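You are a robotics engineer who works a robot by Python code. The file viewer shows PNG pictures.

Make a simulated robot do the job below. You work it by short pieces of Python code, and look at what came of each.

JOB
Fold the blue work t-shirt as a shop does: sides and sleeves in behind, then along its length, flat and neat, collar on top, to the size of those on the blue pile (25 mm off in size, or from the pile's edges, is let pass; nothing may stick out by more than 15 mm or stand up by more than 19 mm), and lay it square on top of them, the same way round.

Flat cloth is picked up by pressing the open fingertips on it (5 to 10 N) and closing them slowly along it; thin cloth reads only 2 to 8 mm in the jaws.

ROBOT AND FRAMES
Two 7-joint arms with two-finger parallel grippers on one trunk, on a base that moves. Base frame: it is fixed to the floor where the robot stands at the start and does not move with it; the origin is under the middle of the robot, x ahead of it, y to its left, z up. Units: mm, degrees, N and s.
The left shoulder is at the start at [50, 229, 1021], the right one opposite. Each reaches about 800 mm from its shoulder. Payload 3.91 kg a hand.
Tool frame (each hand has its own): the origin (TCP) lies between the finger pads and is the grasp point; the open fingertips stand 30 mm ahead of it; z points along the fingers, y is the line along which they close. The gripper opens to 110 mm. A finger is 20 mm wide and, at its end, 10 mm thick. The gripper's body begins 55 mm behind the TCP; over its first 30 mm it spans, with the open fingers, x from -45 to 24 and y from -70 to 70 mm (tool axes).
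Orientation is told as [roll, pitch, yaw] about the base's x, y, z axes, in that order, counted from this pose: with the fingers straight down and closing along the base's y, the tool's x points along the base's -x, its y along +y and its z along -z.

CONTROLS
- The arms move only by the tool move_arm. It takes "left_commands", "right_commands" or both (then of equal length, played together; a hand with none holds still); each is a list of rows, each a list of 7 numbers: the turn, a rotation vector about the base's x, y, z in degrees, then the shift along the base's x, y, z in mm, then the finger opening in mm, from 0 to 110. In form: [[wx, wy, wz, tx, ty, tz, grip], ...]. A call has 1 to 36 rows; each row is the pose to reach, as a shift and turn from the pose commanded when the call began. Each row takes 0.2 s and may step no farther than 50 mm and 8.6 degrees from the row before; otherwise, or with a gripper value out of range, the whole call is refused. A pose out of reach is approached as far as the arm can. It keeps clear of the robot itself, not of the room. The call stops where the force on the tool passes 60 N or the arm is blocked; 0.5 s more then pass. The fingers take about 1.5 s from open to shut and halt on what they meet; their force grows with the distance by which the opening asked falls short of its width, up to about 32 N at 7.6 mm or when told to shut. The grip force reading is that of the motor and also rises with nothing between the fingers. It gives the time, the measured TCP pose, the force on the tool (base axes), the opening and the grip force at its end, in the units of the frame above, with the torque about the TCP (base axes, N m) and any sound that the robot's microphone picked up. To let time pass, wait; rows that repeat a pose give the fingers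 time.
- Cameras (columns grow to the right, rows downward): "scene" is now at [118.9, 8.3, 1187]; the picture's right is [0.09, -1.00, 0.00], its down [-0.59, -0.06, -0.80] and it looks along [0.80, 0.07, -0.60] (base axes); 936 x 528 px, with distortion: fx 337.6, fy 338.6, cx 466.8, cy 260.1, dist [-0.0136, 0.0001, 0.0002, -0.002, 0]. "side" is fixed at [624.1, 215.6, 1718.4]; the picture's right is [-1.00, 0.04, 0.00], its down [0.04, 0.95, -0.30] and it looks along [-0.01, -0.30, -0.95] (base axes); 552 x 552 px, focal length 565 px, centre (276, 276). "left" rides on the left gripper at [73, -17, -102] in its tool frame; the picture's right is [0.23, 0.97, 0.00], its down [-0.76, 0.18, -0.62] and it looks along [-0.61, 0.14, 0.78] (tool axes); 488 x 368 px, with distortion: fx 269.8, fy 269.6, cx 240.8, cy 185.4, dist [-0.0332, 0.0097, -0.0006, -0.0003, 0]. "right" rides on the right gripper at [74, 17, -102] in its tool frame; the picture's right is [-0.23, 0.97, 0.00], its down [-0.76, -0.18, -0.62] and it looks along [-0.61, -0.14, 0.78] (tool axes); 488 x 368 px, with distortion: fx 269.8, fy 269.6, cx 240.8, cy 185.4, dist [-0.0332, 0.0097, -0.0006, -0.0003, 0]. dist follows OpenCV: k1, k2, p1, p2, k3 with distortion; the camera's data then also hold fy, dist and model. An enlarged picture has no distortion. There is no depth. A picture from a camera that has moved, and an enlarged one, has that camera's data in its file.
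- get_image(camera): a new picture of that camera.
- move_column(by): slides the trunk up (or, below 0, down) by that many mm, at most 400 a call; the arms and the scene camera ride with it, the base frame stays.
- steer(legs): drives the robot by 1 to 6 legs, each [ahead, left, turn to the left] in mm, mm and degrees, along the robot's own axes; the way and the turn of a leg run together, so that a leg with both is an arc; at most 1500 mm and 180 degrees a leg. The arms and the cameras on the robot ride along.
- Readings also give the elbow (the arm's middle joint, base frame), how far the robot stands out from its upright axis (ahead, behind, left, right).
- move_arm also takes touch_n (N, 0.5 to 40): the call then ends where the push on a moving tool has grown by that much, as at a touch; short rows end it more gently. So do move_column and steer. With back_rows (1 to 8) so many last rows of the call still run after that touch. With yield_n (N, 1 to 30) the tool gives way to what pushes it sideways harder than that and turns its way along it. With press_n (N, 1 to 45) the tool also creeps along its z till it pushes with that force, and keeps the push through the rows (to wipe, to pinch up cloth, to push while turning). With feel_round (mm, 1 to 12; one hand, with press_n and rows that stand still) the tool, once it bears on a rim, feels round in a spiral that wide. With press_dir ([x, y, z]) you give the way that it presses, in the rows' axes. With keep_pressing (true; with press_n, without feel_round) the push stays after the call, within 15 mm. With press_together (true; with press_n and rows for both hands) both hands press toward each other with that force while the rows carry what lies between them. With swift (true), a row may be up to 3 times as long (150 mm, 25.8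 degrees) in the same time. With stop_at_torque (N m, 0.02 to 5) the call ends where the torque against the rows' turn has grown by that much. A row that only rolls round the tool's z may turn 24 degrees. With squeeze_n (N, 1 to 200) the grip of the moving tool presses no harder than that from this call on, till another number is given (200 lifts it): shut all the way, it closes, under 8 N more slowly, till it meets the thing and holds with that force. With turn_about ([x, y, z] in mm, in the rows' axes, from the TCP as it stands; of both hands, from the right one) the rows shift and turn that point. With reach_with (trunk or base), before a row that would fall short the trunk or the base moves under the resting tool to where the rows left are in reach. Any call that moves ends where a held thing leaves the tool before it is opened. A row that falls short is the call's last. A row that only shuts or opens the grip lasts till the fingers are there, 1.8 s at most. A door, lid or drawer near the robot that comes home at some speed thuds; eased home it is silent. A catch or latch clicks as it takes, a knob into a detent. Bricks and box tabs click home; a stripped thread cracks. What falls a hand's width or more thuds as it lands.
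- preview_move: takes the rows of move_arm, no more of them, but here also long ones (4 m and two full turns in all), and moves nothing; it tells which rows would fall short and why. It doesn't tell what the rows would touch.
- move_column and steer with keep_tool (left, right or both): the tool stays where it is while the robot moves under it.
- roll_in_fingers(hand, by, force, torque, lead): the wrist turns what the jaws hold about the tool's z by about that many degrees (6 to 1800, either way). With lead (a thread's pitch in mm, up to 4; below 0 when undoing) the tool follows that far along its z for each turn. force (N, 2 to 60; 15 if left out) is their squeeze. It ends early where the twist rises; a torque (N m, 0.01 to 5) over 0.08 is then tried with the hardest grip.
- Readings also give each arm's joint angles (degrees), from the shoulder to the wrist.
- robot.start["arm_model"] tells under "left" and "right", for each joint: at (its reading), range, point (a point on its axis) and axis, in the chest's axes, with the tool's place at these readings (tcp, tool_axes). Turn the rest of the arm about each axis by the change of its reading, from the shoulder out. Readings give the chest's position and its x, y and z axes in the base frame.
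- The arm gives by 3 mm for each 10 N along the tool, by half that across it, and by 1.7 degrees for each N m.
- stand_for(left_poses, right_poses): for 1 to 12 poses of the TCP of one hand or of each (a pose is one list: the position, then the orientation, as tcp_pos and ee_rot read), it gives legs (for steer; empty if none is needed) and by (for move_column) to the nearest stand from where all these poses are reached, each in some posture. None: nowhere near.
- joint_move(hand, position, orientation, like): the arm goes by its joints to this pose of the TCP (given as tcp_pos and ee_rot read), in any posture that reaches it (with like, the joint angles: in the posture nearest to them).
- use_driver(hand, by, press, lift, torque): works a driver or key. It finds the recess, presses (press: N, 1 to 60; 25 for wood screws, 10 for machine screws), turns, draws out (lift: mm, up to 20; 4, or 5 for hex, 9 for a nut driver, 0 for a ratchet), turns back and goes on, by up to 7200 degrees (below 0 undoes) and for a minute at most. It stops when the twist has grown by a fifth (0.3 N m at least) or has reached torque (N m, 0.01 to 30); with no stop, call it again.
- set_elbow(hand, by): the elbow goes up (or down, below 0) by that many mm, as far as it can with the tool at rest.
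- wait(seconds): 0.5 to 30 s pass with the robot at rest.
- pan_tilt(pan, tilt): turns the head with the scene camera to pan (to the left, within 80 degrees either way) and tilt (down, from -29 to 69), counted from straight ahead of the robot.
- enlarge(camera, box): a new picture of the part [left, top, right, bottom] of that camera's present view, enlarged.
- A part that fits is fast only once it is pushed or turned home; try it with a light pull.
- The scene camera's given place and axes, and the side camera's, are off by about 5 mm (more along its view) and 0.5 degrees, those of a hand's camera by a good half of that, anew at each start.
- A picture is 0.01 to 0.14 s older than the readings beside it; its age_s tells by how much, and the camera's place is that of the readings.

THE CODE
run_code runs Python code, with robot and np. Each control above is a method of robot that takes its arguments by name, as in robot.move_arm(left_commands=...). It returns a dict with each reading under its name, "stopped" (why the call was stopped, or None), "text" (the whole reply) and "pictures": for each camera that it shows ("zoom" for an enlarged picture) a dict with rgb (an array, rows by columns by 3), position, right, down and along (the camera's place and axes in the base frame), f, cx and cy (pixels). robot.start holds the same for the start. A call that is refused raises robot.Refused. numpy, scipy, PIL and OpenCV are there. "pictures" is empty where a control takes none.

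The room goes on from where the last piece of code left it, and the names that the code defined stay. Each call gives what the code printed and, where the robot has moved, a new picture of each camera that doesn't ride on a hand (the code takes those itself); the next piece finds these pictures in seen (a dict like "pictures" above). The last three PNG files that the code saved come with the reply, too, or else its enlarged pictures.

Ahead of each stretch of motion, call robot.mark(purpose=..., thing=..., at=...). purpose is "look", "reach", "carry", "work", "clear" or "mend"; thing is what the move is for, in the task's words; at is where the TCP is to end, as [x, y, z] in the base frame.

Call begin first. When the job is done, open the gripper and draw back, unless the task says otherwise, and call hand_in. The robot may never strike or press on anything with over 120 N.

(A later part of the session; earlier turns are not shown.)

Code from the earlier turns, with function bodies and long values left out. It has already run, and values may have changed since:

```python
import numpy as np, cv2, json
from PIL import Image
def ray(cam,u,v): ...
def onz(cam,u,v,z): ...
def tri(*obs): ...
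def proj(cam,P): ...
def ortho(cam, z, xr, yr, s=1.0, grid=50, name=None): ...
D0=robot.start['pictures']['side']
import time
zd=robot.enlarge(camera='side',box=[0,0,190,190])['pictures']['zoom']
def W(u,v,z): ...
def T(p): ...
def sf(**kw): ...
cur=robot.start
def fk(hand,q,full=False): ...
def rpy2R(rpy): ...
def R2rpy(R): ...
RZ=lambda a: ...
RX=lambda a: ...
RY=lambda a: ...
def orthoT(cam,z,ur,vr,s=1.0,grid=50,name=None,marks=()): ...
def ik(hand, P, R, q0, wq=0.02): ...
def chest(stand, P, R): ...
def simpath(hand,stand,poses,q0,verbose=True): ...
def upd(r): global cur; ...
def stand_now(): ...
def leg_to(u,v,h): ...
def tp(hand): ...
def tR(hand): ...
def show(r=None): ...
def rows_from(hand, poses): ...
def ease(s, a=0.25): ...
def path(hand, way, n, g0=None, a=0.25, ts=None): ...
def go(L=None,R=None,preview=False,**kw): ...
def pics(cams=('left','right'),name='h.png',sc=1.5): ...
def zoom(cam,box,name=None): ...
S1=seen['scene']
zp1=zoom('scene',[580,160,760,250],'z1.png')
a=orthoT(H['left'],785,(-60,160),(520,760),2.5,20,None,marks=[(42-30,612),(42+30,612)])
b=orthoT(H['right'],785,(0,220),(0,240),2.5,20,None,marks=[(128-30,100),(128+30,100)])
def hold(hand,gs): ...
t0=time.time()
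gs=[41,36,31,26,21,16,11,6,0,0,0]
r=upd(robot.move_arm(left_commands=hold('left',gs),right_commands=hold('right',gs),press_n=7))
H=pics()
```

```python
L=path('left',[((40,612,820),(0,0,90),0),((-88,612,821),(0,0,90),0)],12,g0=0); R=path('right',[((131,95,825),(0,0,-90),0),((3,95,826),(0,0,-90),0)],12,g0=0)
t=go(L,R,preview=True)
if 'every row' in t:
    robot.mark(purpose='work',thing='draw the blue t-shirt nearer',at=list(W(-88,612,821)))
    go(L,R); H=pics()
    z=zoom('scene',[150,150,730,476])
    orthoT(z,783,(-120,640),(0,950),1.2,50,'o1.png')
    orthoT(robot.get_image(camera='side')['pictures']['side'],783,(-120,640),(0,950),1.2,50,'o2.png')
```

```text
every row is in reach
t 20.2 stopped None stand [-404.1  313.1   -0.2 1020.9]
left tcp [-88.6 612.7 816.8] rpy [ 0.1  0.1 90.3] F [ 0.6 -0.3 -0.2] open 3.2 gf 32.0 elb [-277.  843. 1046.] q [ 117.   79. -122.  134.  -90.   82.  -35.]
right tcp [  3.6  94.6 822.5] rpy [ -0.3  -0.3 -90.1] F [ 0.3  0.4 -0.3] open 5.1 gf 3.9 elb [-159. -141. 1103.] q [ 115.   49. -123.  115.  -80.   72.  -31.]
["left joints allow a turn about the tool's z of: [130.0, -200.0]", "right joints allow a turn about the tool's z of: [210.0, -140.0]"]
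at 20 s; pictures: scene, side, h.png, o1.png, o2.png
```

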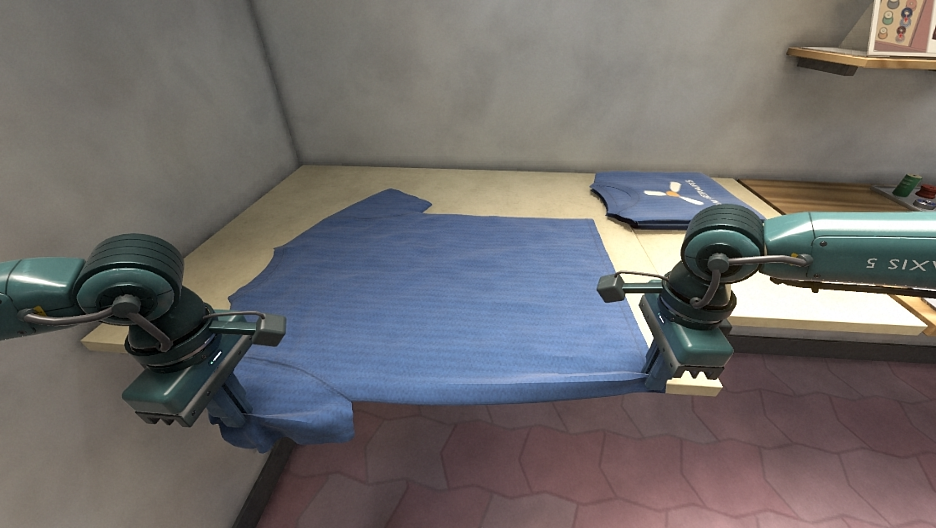

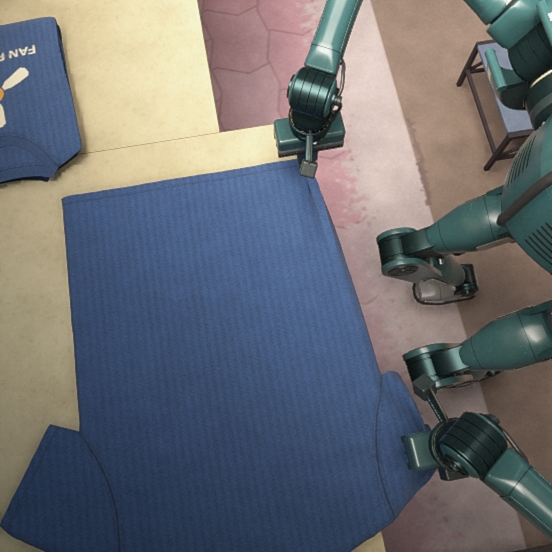

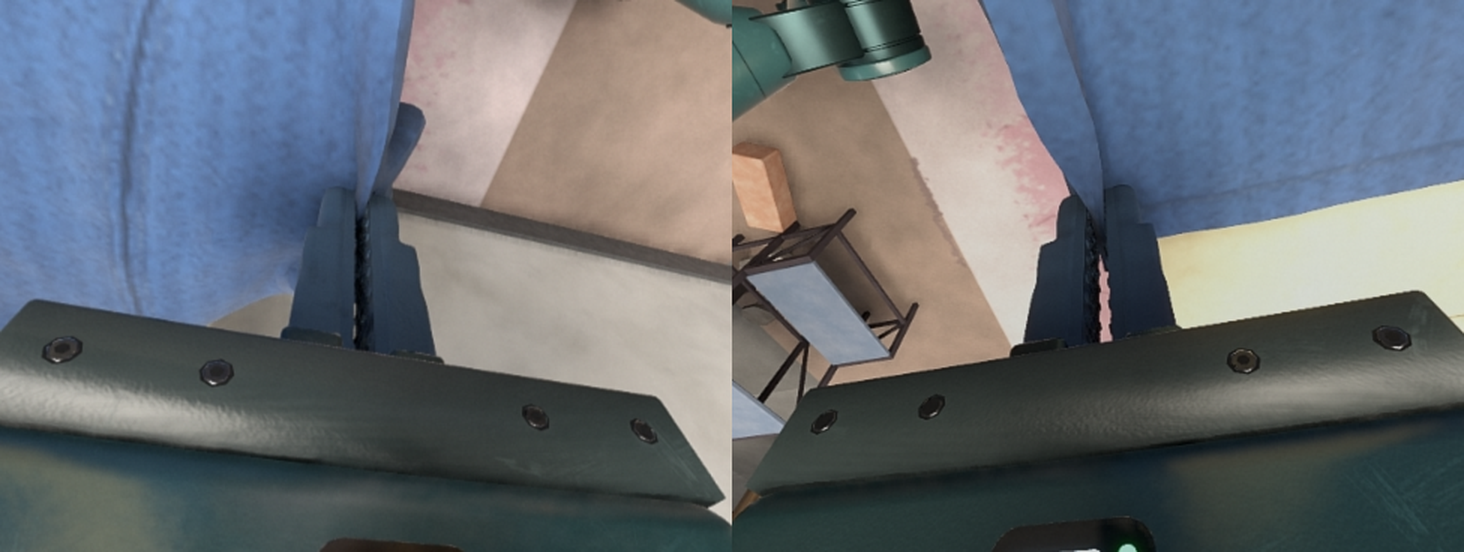

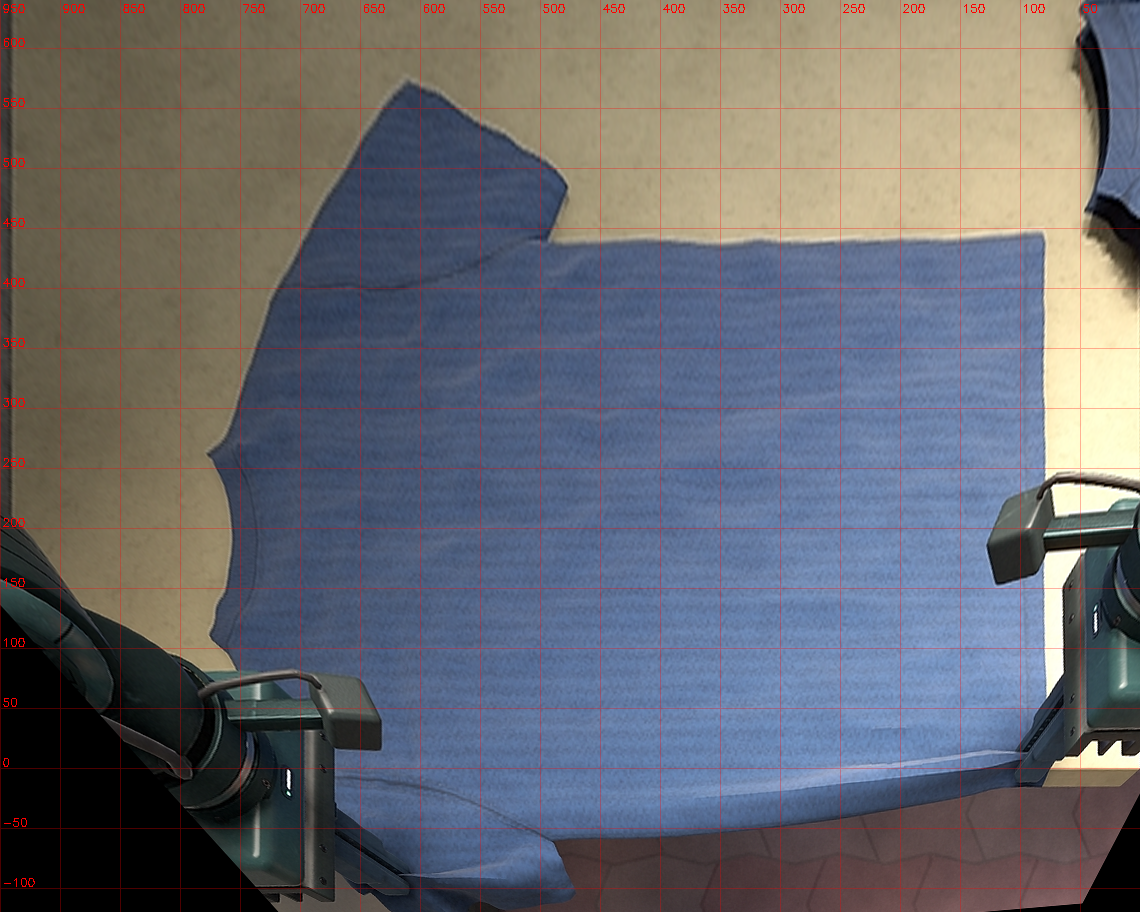

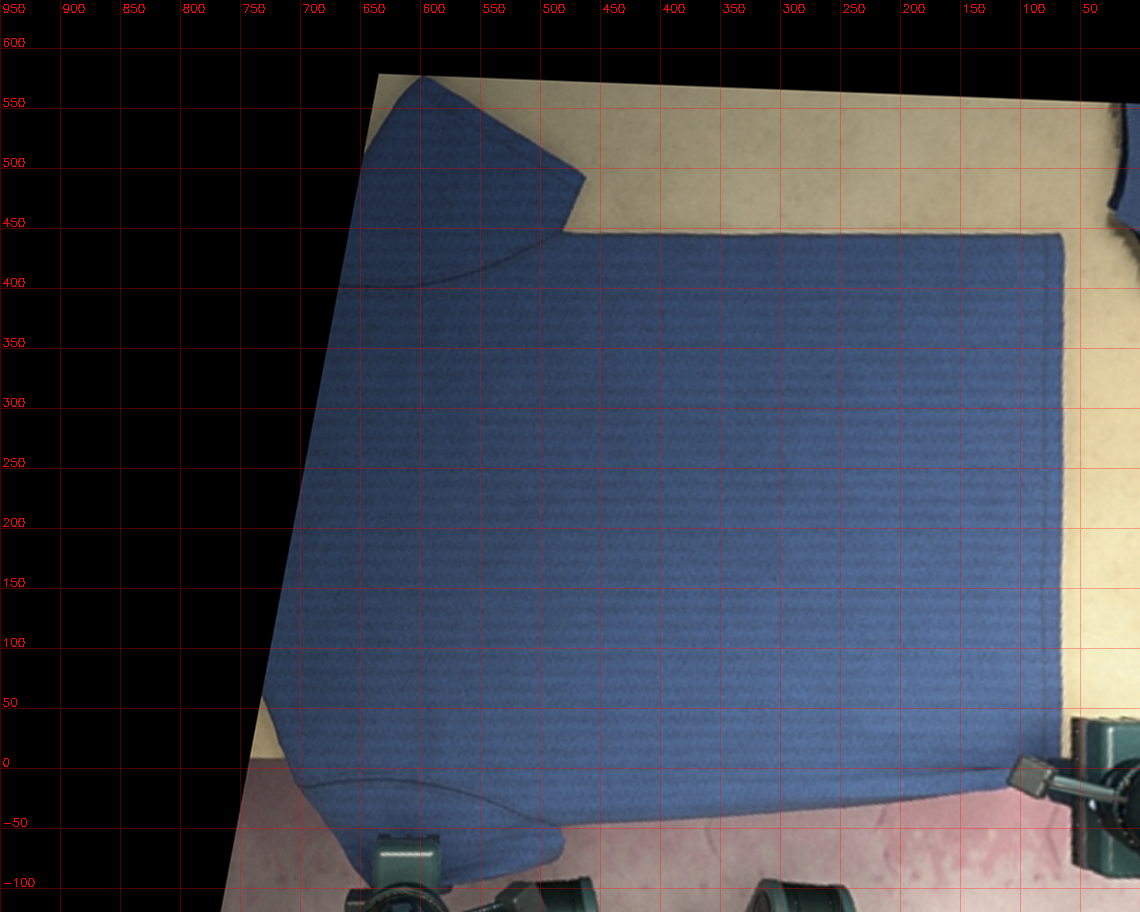

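```python
def arc(hand,P1,h,n,rpy,g=0,a=0.2):
    P0=tp(hand); P1=np.array(P1,float); s=ease(np.arange(1,n+1)/n,a); out=[]
    for x in s:
        c=(1-np.cos(np.pi*x))/2
        P=P0+(P1-P0)*c; P[2]+=h*np.sin(np.pi*x)
        out.append((P,rpy2R(rpy),g))
    return out
zd2=zoom('side',[0,0,130,130],'z1.png')
orthoT(zd,820,(340,600),(-350,100),2,50,'o2.png')
L=arc('left',(206,611,829),128,18,(0,0,90)); R=arc('right',(115,95,832),46,18,(0,0,-90))
t=go(L,R,preview=True)
if 'every row' in t:
    robot.mark(purpose='work',thing='fold the near side and sleeve of the blue t-shirt in',at=list(W(206,611,829)))
    go(L,R); H=pics()
    z=zoom('scene',[150,150,730,476],'z1.png')
    orthoT(robot.get_image(camera='side')['pictures']['side'],783,(-120,640),(0,950),1.2,50,'o1.png')
```

```text
every row is in reach
t 24.3 stopped None stand [-404.1  313.1   -0.2 1022.2]
left tcp [206.3 610.8 828.7] rpy [ 0.2 -0.5 89.8] F [-0.2 -0.4  0.3] open 3.2 gf 32.3 elb [ -81.  687. 1060.] q [ 100.   31. -113.   53.  -73.   81.  -71.]
right tcp [114.7  94.7 831.9] rpy [ -0.    0.4 -89.7] F [0.  0.3 0. ] open 5.1 gf 3.1 elb [-111.  -91. 1094.] q [ 108.   37. -118.   86.  -74.   75.  -47.]
["left joints allow a turn about the tool's z of: [100.0, -250.0]", "right joints allow a turn about the tool's z of: [230.0, -120.0]"]
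at 24 s; pictures: scene, side, h.png, z1.png, o1.png
```

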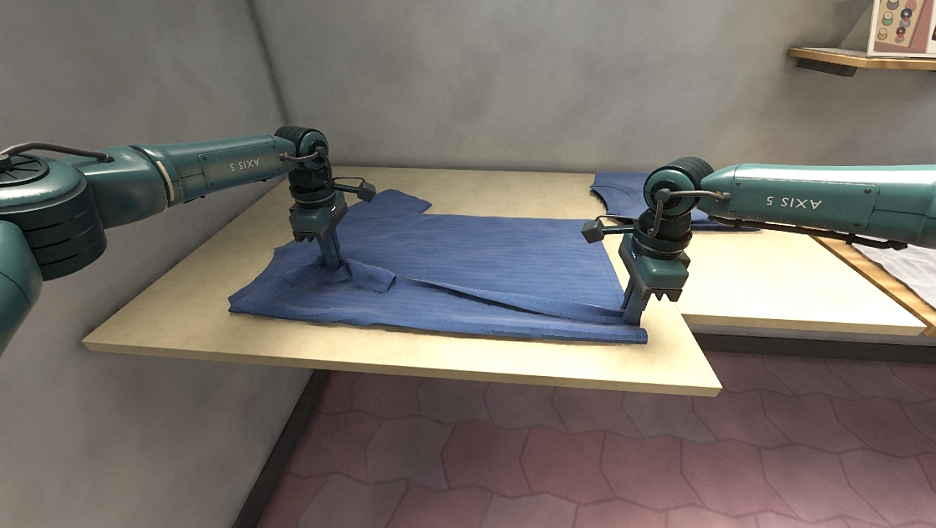

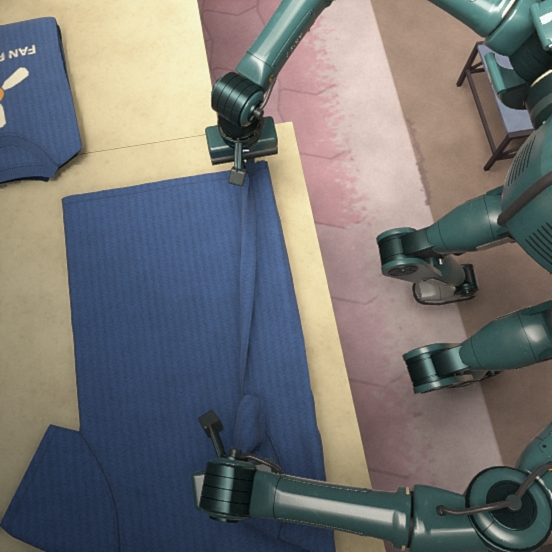

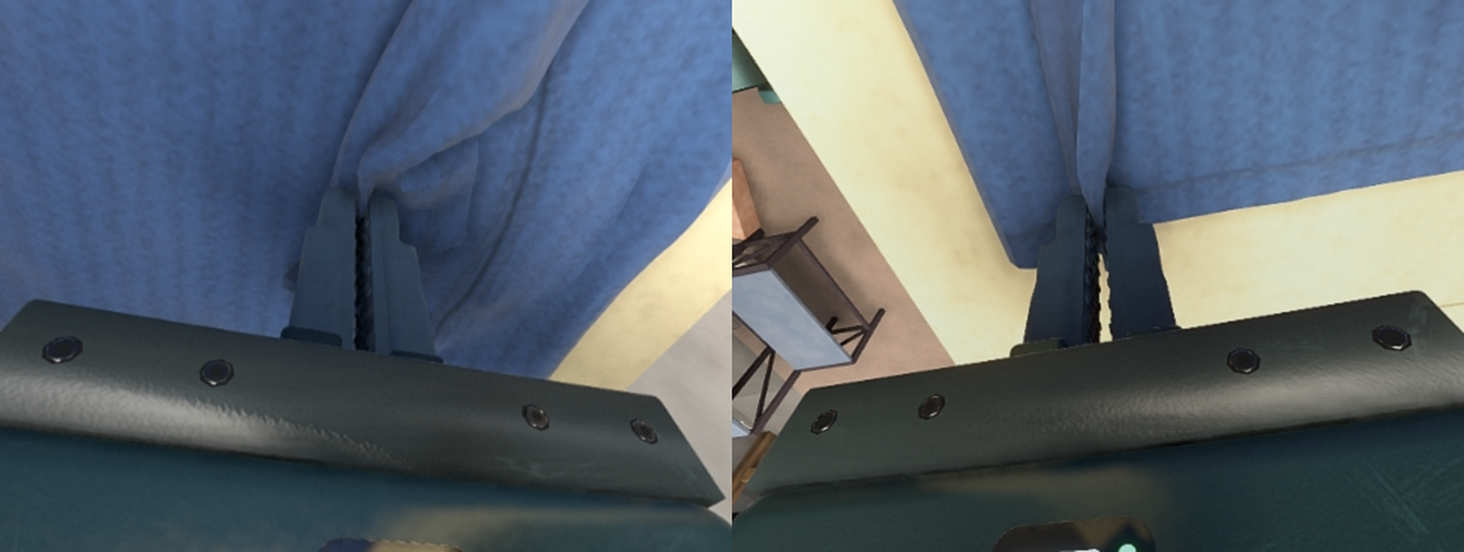

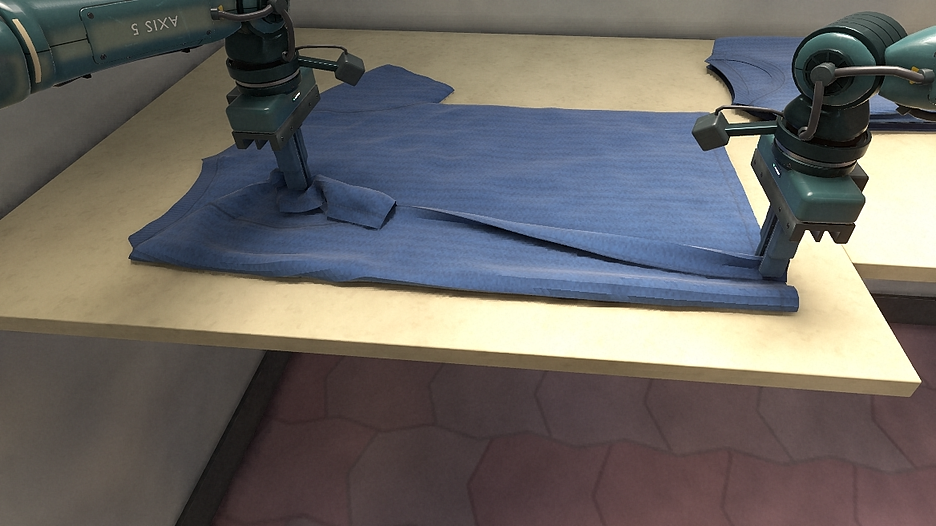

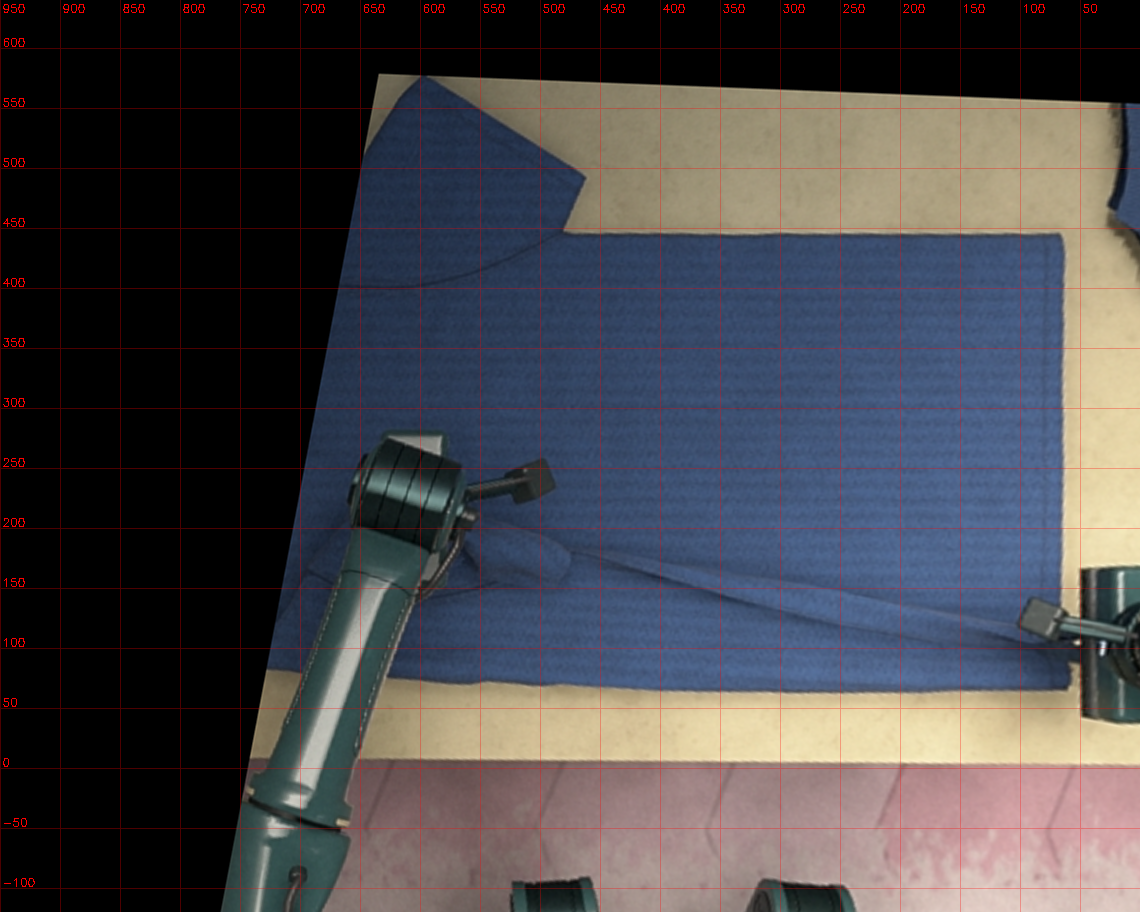

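```python
z=zoom('scene',[215,225,425,345],'z1.png')
orthoT(z,783,(0,330),(400,850),2.2,50,'o1.png')
zoom('side',[200,380,372,552],'z2.png');
```

```text
at 24 s; pictures: z1.png, o1.png, z2.png
```

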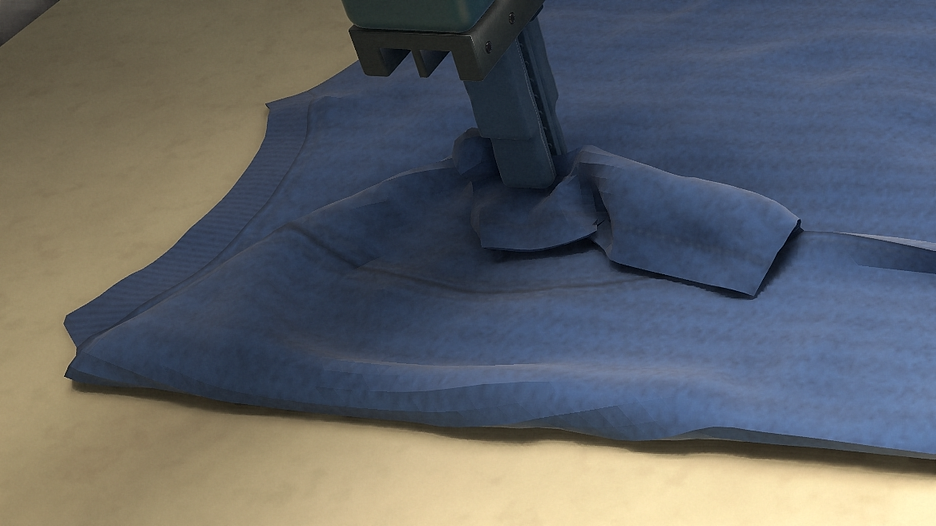

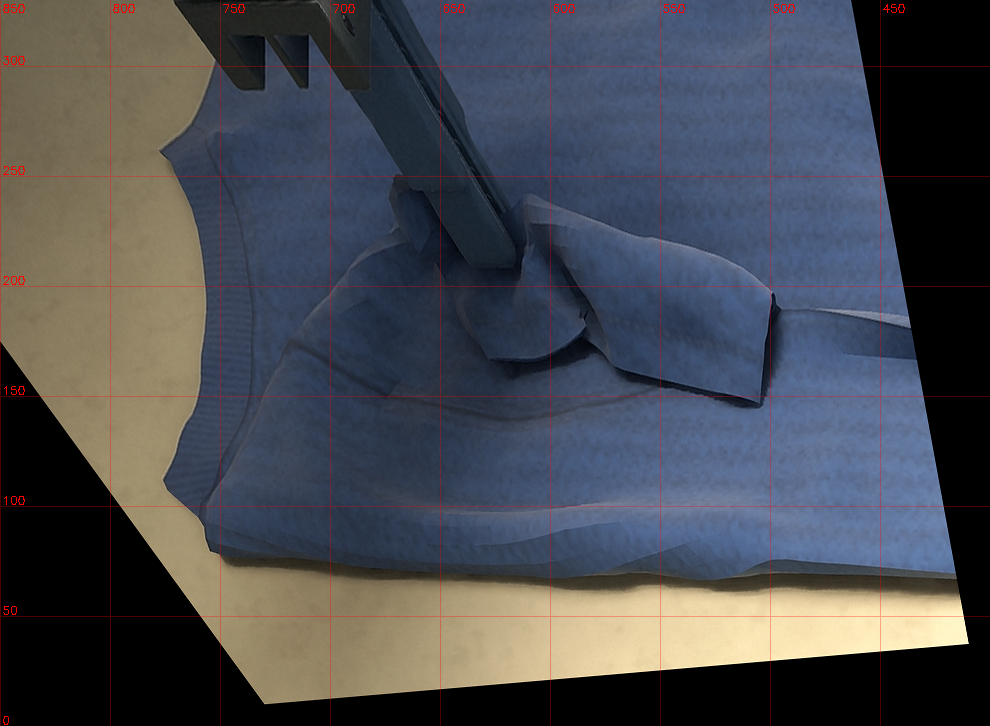

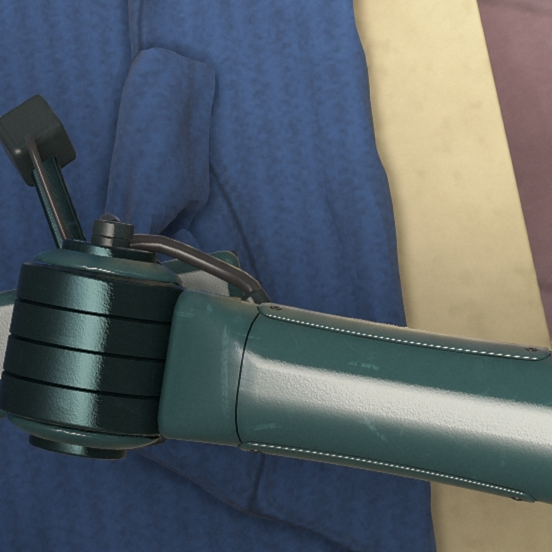

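View /workdir/runs/start0/o2.png

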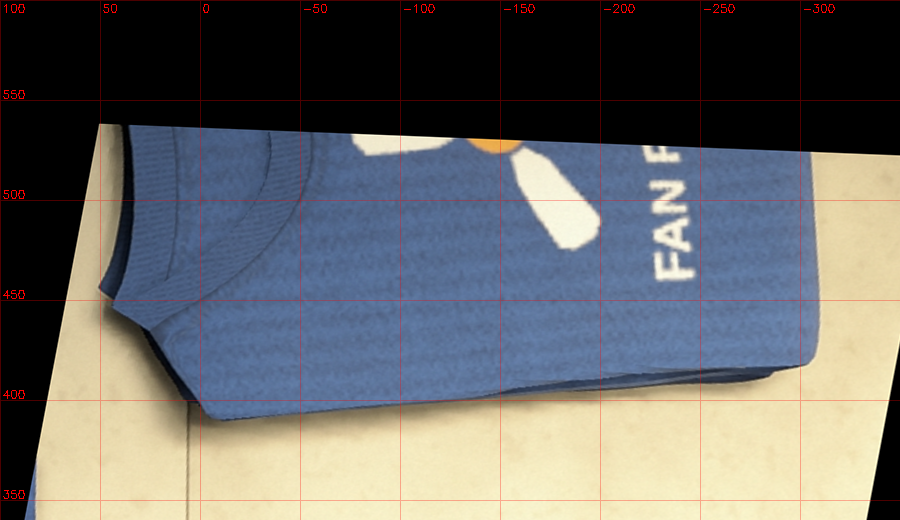

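```python
V=(0,0,90);VR=(0,0,-90)
L=path('left',[((165,615,895),V,0),((100,620,935),V,0),((35,622,932),V,0)],9,g0=0)
R=path('right',[((95,100,848),VR,0)],9,g0=0)
robot.mark(purpose='mend',thing='near side fold of the blue t-shirt',at=list(W(180,622,829)))
go(L,R)
z=zoom('scene',[150,150,730,476],'z1.png')
orthoT(z,783,(-50,400),(0,850),1.3,50,'o1.png');
```

```text
t 26.6 stopped None stand [-404.1  313.1   -0.2 1021.7]
left tcp [ 34.  621.7 932.1] rpy [-0.   0.2 89.8] F [-0.  -0.3 -0.3] open 3.2 gf 32.2 elb [-206.  802. 1109.] q [ 124.   60. -115.  104.  -73.   91.  -50.]
right tcp [ 94.5 100.  847.6] rpy [  0.   -0.1 -90.1] F [-0.2  0.4 -0.2] open 5.1 gf 4.1 elb [-120.  -99. 1104.] q [ 111.   39. -118.   92.  -74.   76.  -43.]
["left joints allow a turn about the tool's z of: [120.0, -230.0]", "right joints allow a turn about the tool's z of: [220.0, -130.0]"]
at 27 s; pictures: scene, side, z1.png, o1.png
```

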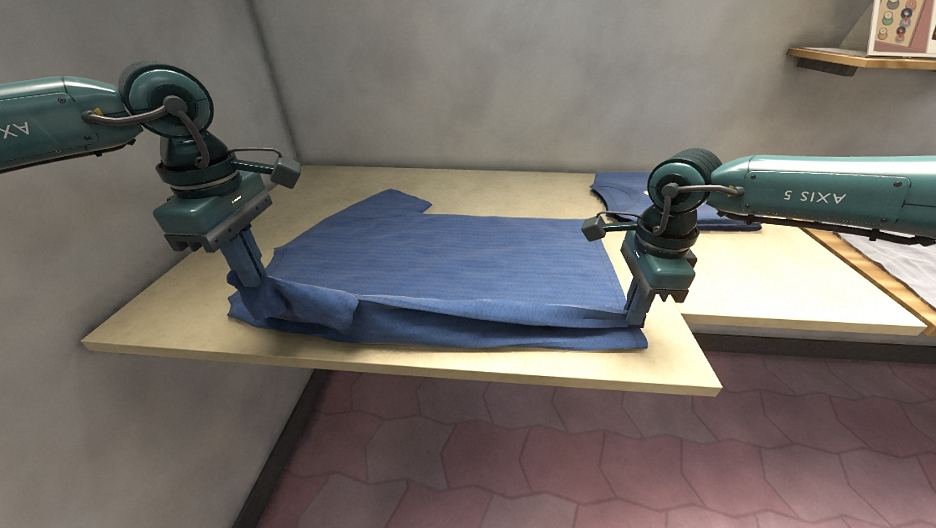

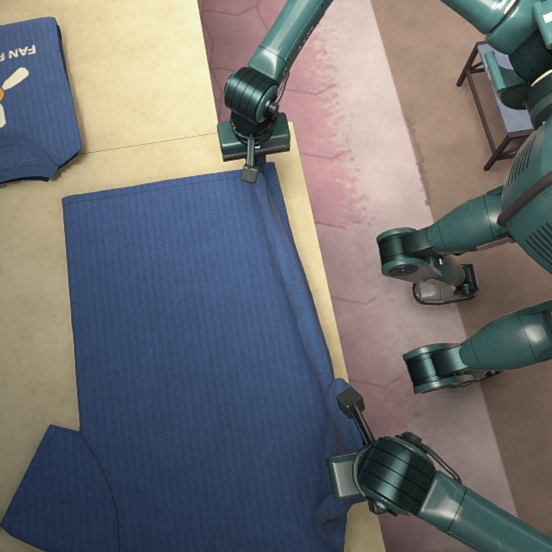

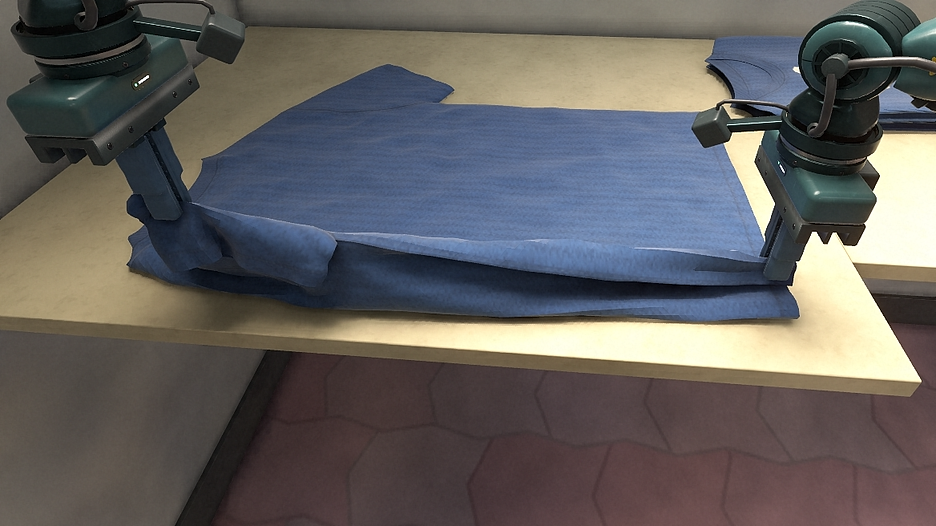

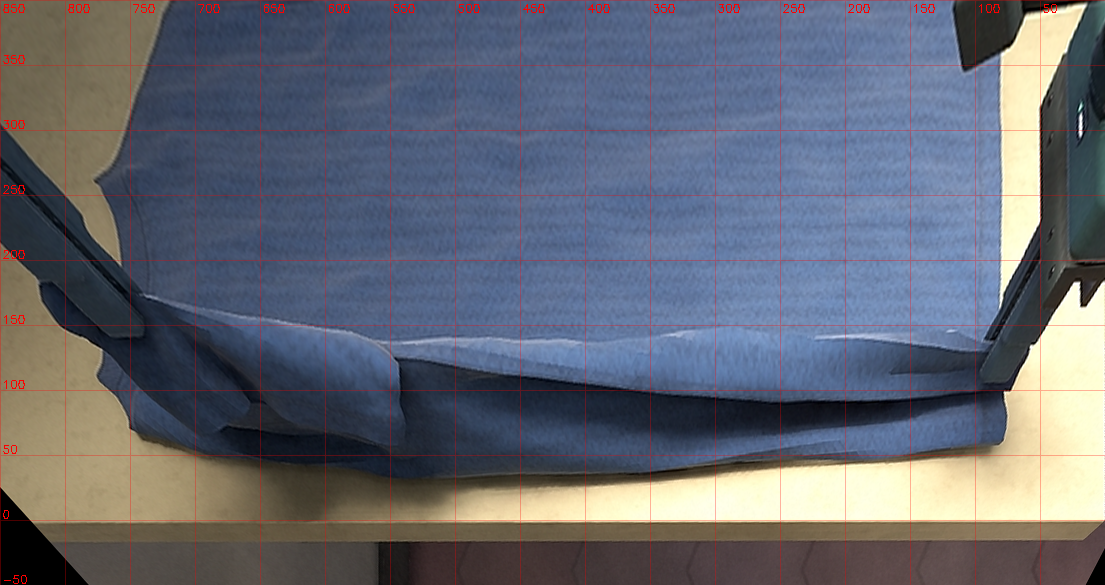

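```python
L=path('left',[((95,622,925),V,0),((150,622,885),V,0),((178,622,829),V,0)],10,g0=0)
R=path('right',[((109,100,831),VR,0)],10,g0=0)
robot.mark(purpose='work',thing='fold the near side and sleeve of the blue t-shirt in',at=list(W(178,622,829)))
go(L,R)
z=zoom('scene',[190,180,690,400],'z1.png')
orthoT(z,783,(-50,400),(0,850),1.3,50,'o1.png');
orthoT(robot.get_image(camera='side')['pictures']['side'],783,(-50,400),(0,850),1.3,50,'o2.png');
```

```text
t 28.9 stopped None stand [-404.1  313.1   -0.2 1022. ]
left tcp [178.9 622.2 829. ] rpy [-0.2  0.  90.2] F [-0.3 -0.4  0.2] open 3.2 gf 32.1 elb [-102.  718. 1069.] q [ 103.   38. -115.   64.  -74.   79.  -67.]
right tcp [109.4 100.2 831.2] rpy [  0.   -0.1 -90.2] F [0.1 0.1 0.1] open 5.1 gf 3.8 elb [-111.  -89. 1098.] q [ 109.   37. -119.   88.  -74.   74.  -45.]
["left joints allow a turn about the tool's z of: [100.0, -240.0]", "right joints allow a turn about the tool's z of: [220.0, -120.0]"]
at 29 s; pictures: scene, side, z1.png, o1.png, o2.png
```

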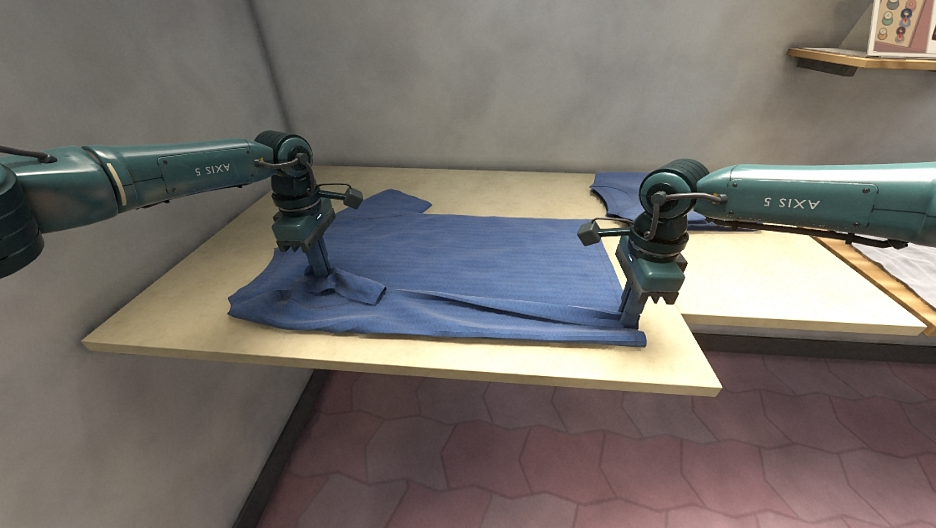

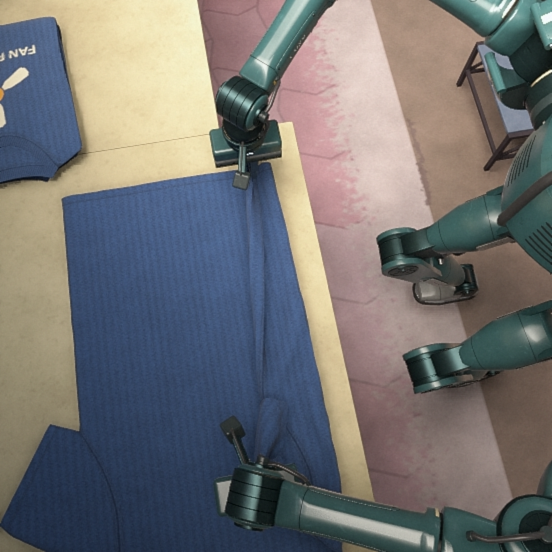

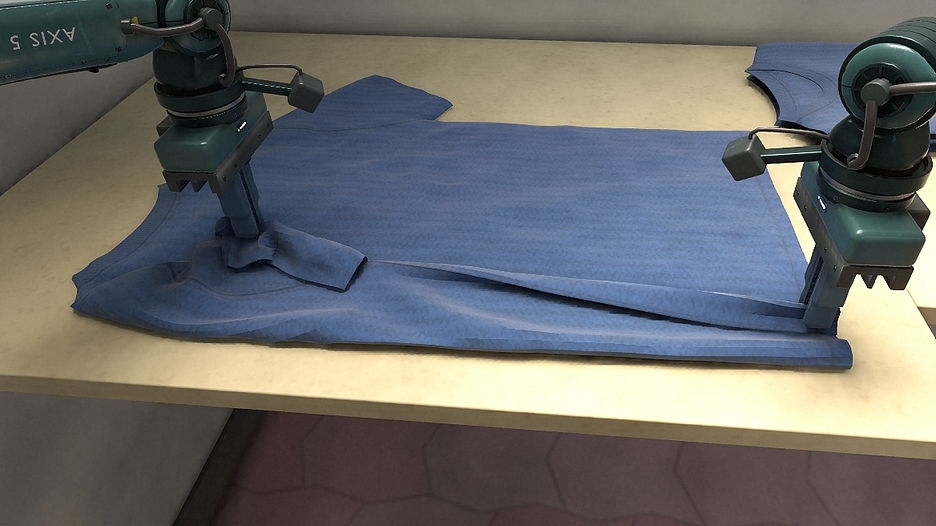

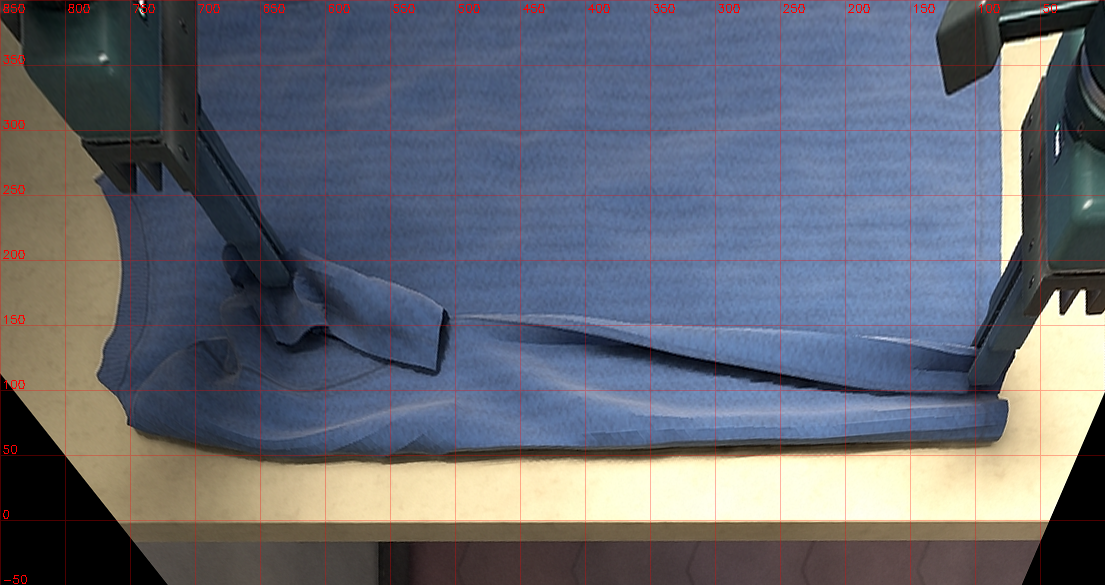

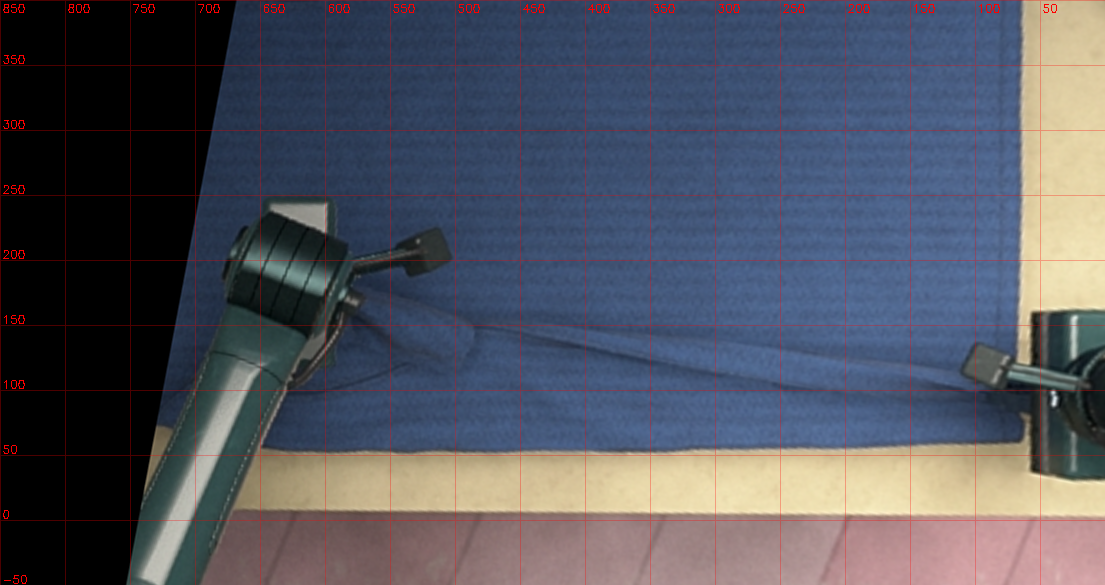

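```python
L=[((184,621,826),rpy2R(V),0),((189,620,823),rpy2R(V),0),((195,620,823),rpy2R(V),14),((201,620,823),rpy2R(V),27),((208,620,823),rpy2R(V),40)]
R=[((109,99,829),rpy2R(VR),0),((109,98,826),rpy2R(VR),0),((114,98,826),rpy2R(VR),15),((120,98,826),rpy2R(VR),27),((127,98,826),rpy2R(VR),40)]
robot.mark(purpose='clear',thing='near side of the blue t-shirt',at=list(W(208,620,823)))
go(L,R); H=pics()
z=zoom('scene',[190,180,690,400],'z1.png')
```

```text
t 30.4 stopped None stand [-404.1  313.1   -0.2 1022. ]
left tcp [207.1 619.5 823.1] rpy [ 0.1  0.1 89.7] F [-0.4  0.1  0.4] open 40.1 gf 0.0 elb [ -81.  689. 1057.] q [  99.   32. -114.   52.  -72.   81.  -73.]
right tcp [126.4  98.3 826.1] rpy [ -0.   -0.1 -89.8] F [-0.2  0.   0. ] open 39.7 gf 0.2 elb [-103.  -80. 1092.] q [ 107.   35. -118.   83.  -73.   74.  -48.]
["left joints allow a turn about the tool's z of: [100.0, -250.0]", "right joints allow a turn about the tool's z of: [230.0, -120.0]"]
at 31 s; pictures: scene, side, h.png, z1.png
```

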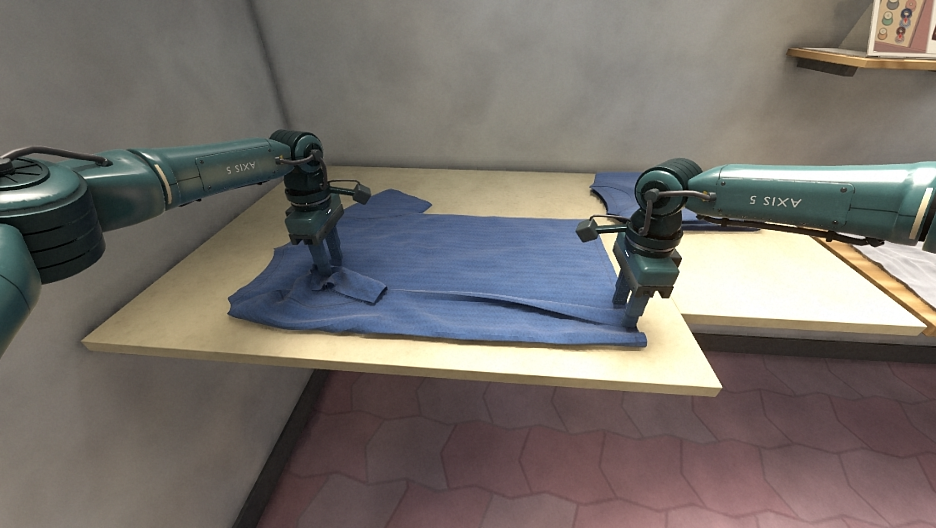

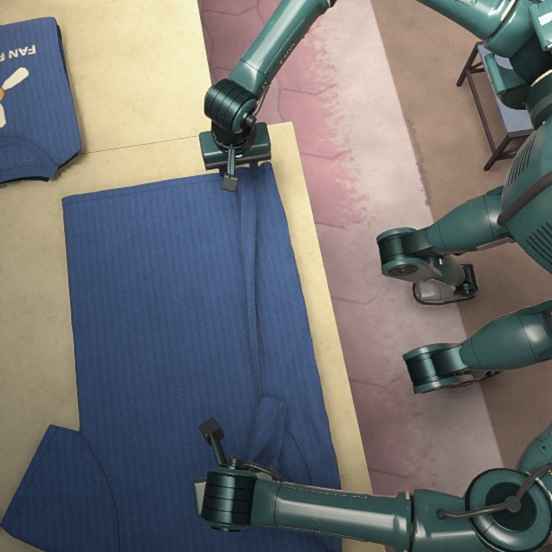

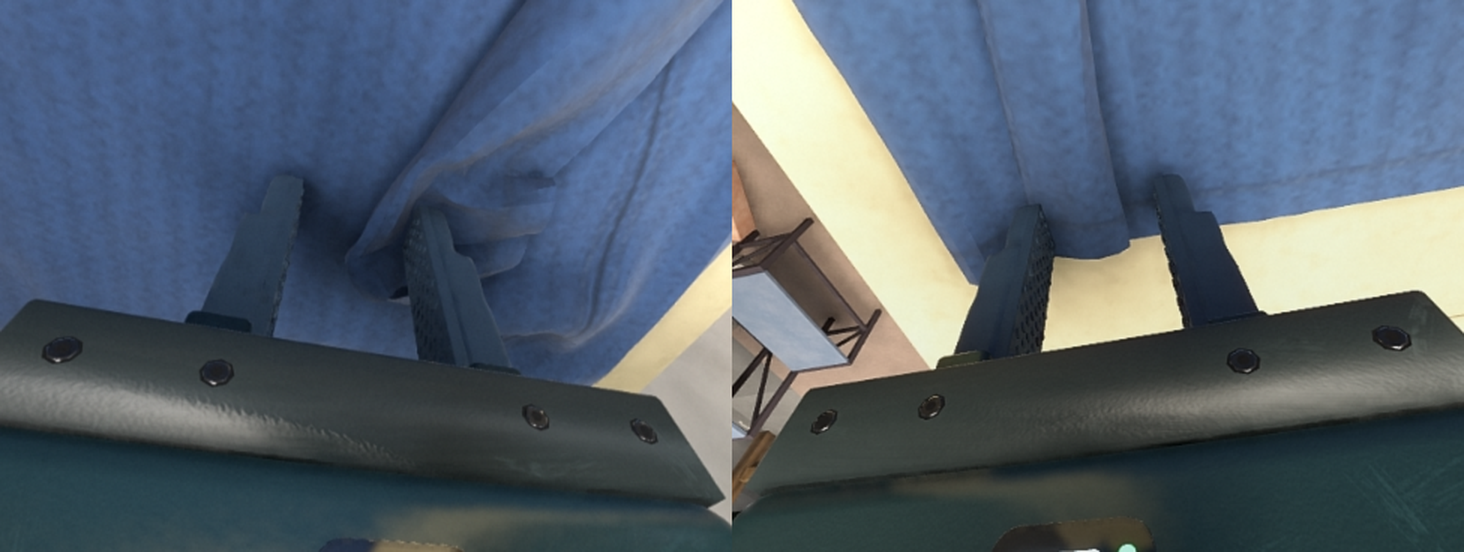

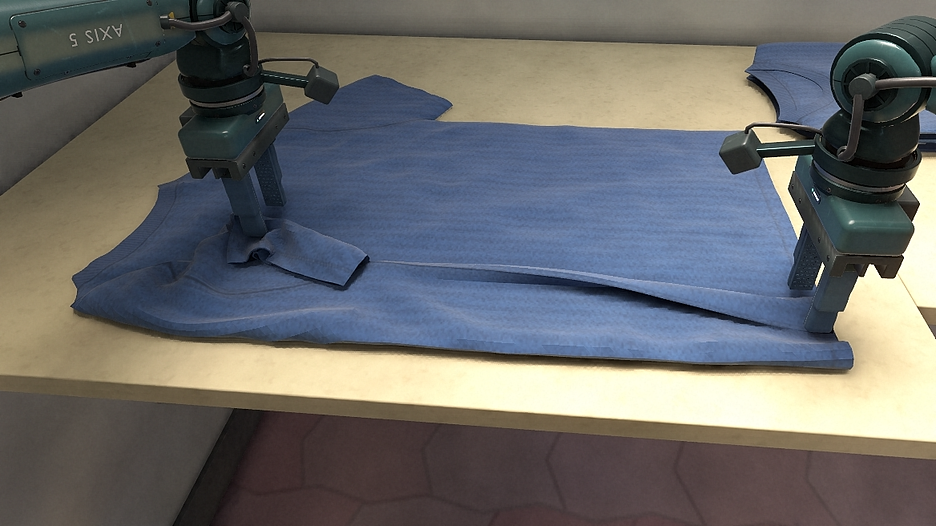

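```python
R=path('right',[((130,98,824),VR,40),((185,98,824),VR,40),((200,98,850),VR,40)],9,g0=40)
L=path('left',[((205,619,850),V,40),((165,612,858),V,40)],9,g0=40)
robot.mark(purpose='work',thing='smooth the near flap of the blue t-shirt',at=list(W(200,98,850)))
go(L,R); H=pics()
z=zoom('scene',[190,180,690,400],'z1.png')
z=zoom('scene',[240,240,420,341],'z2.png')
```

```text
t 33.0 stopped None stand [-404.1  313.1   -0.2 1021.8]
left tcp [165.6 613.2 857.7] rpy [ 0.   0.1 90.2] F [-0.1  0.  -0.4] open 40.1 gf 0.2 elb [-110.  726. 1087.] q [ 107.   40. -116.   69.  -72.   81.  -64.]
right tcp [201.   97.5 850.1] rpy [  0.    0.2 -89.8] F [-0.1  0.  -0.2] open 39.7 gf 0.1 elb [ -71.  -24. 1078.] q [ 103.   24. -114.   56.  -69.   81.  -63.]
["left joints allow a turn about the tool's z of: [110.0, -240.0]", "right joints allow a turn about the tool's z of: [240.0, -110.0]"]
at 33 s; pictures: scene, side, h.png, z1.png, z2.png
```

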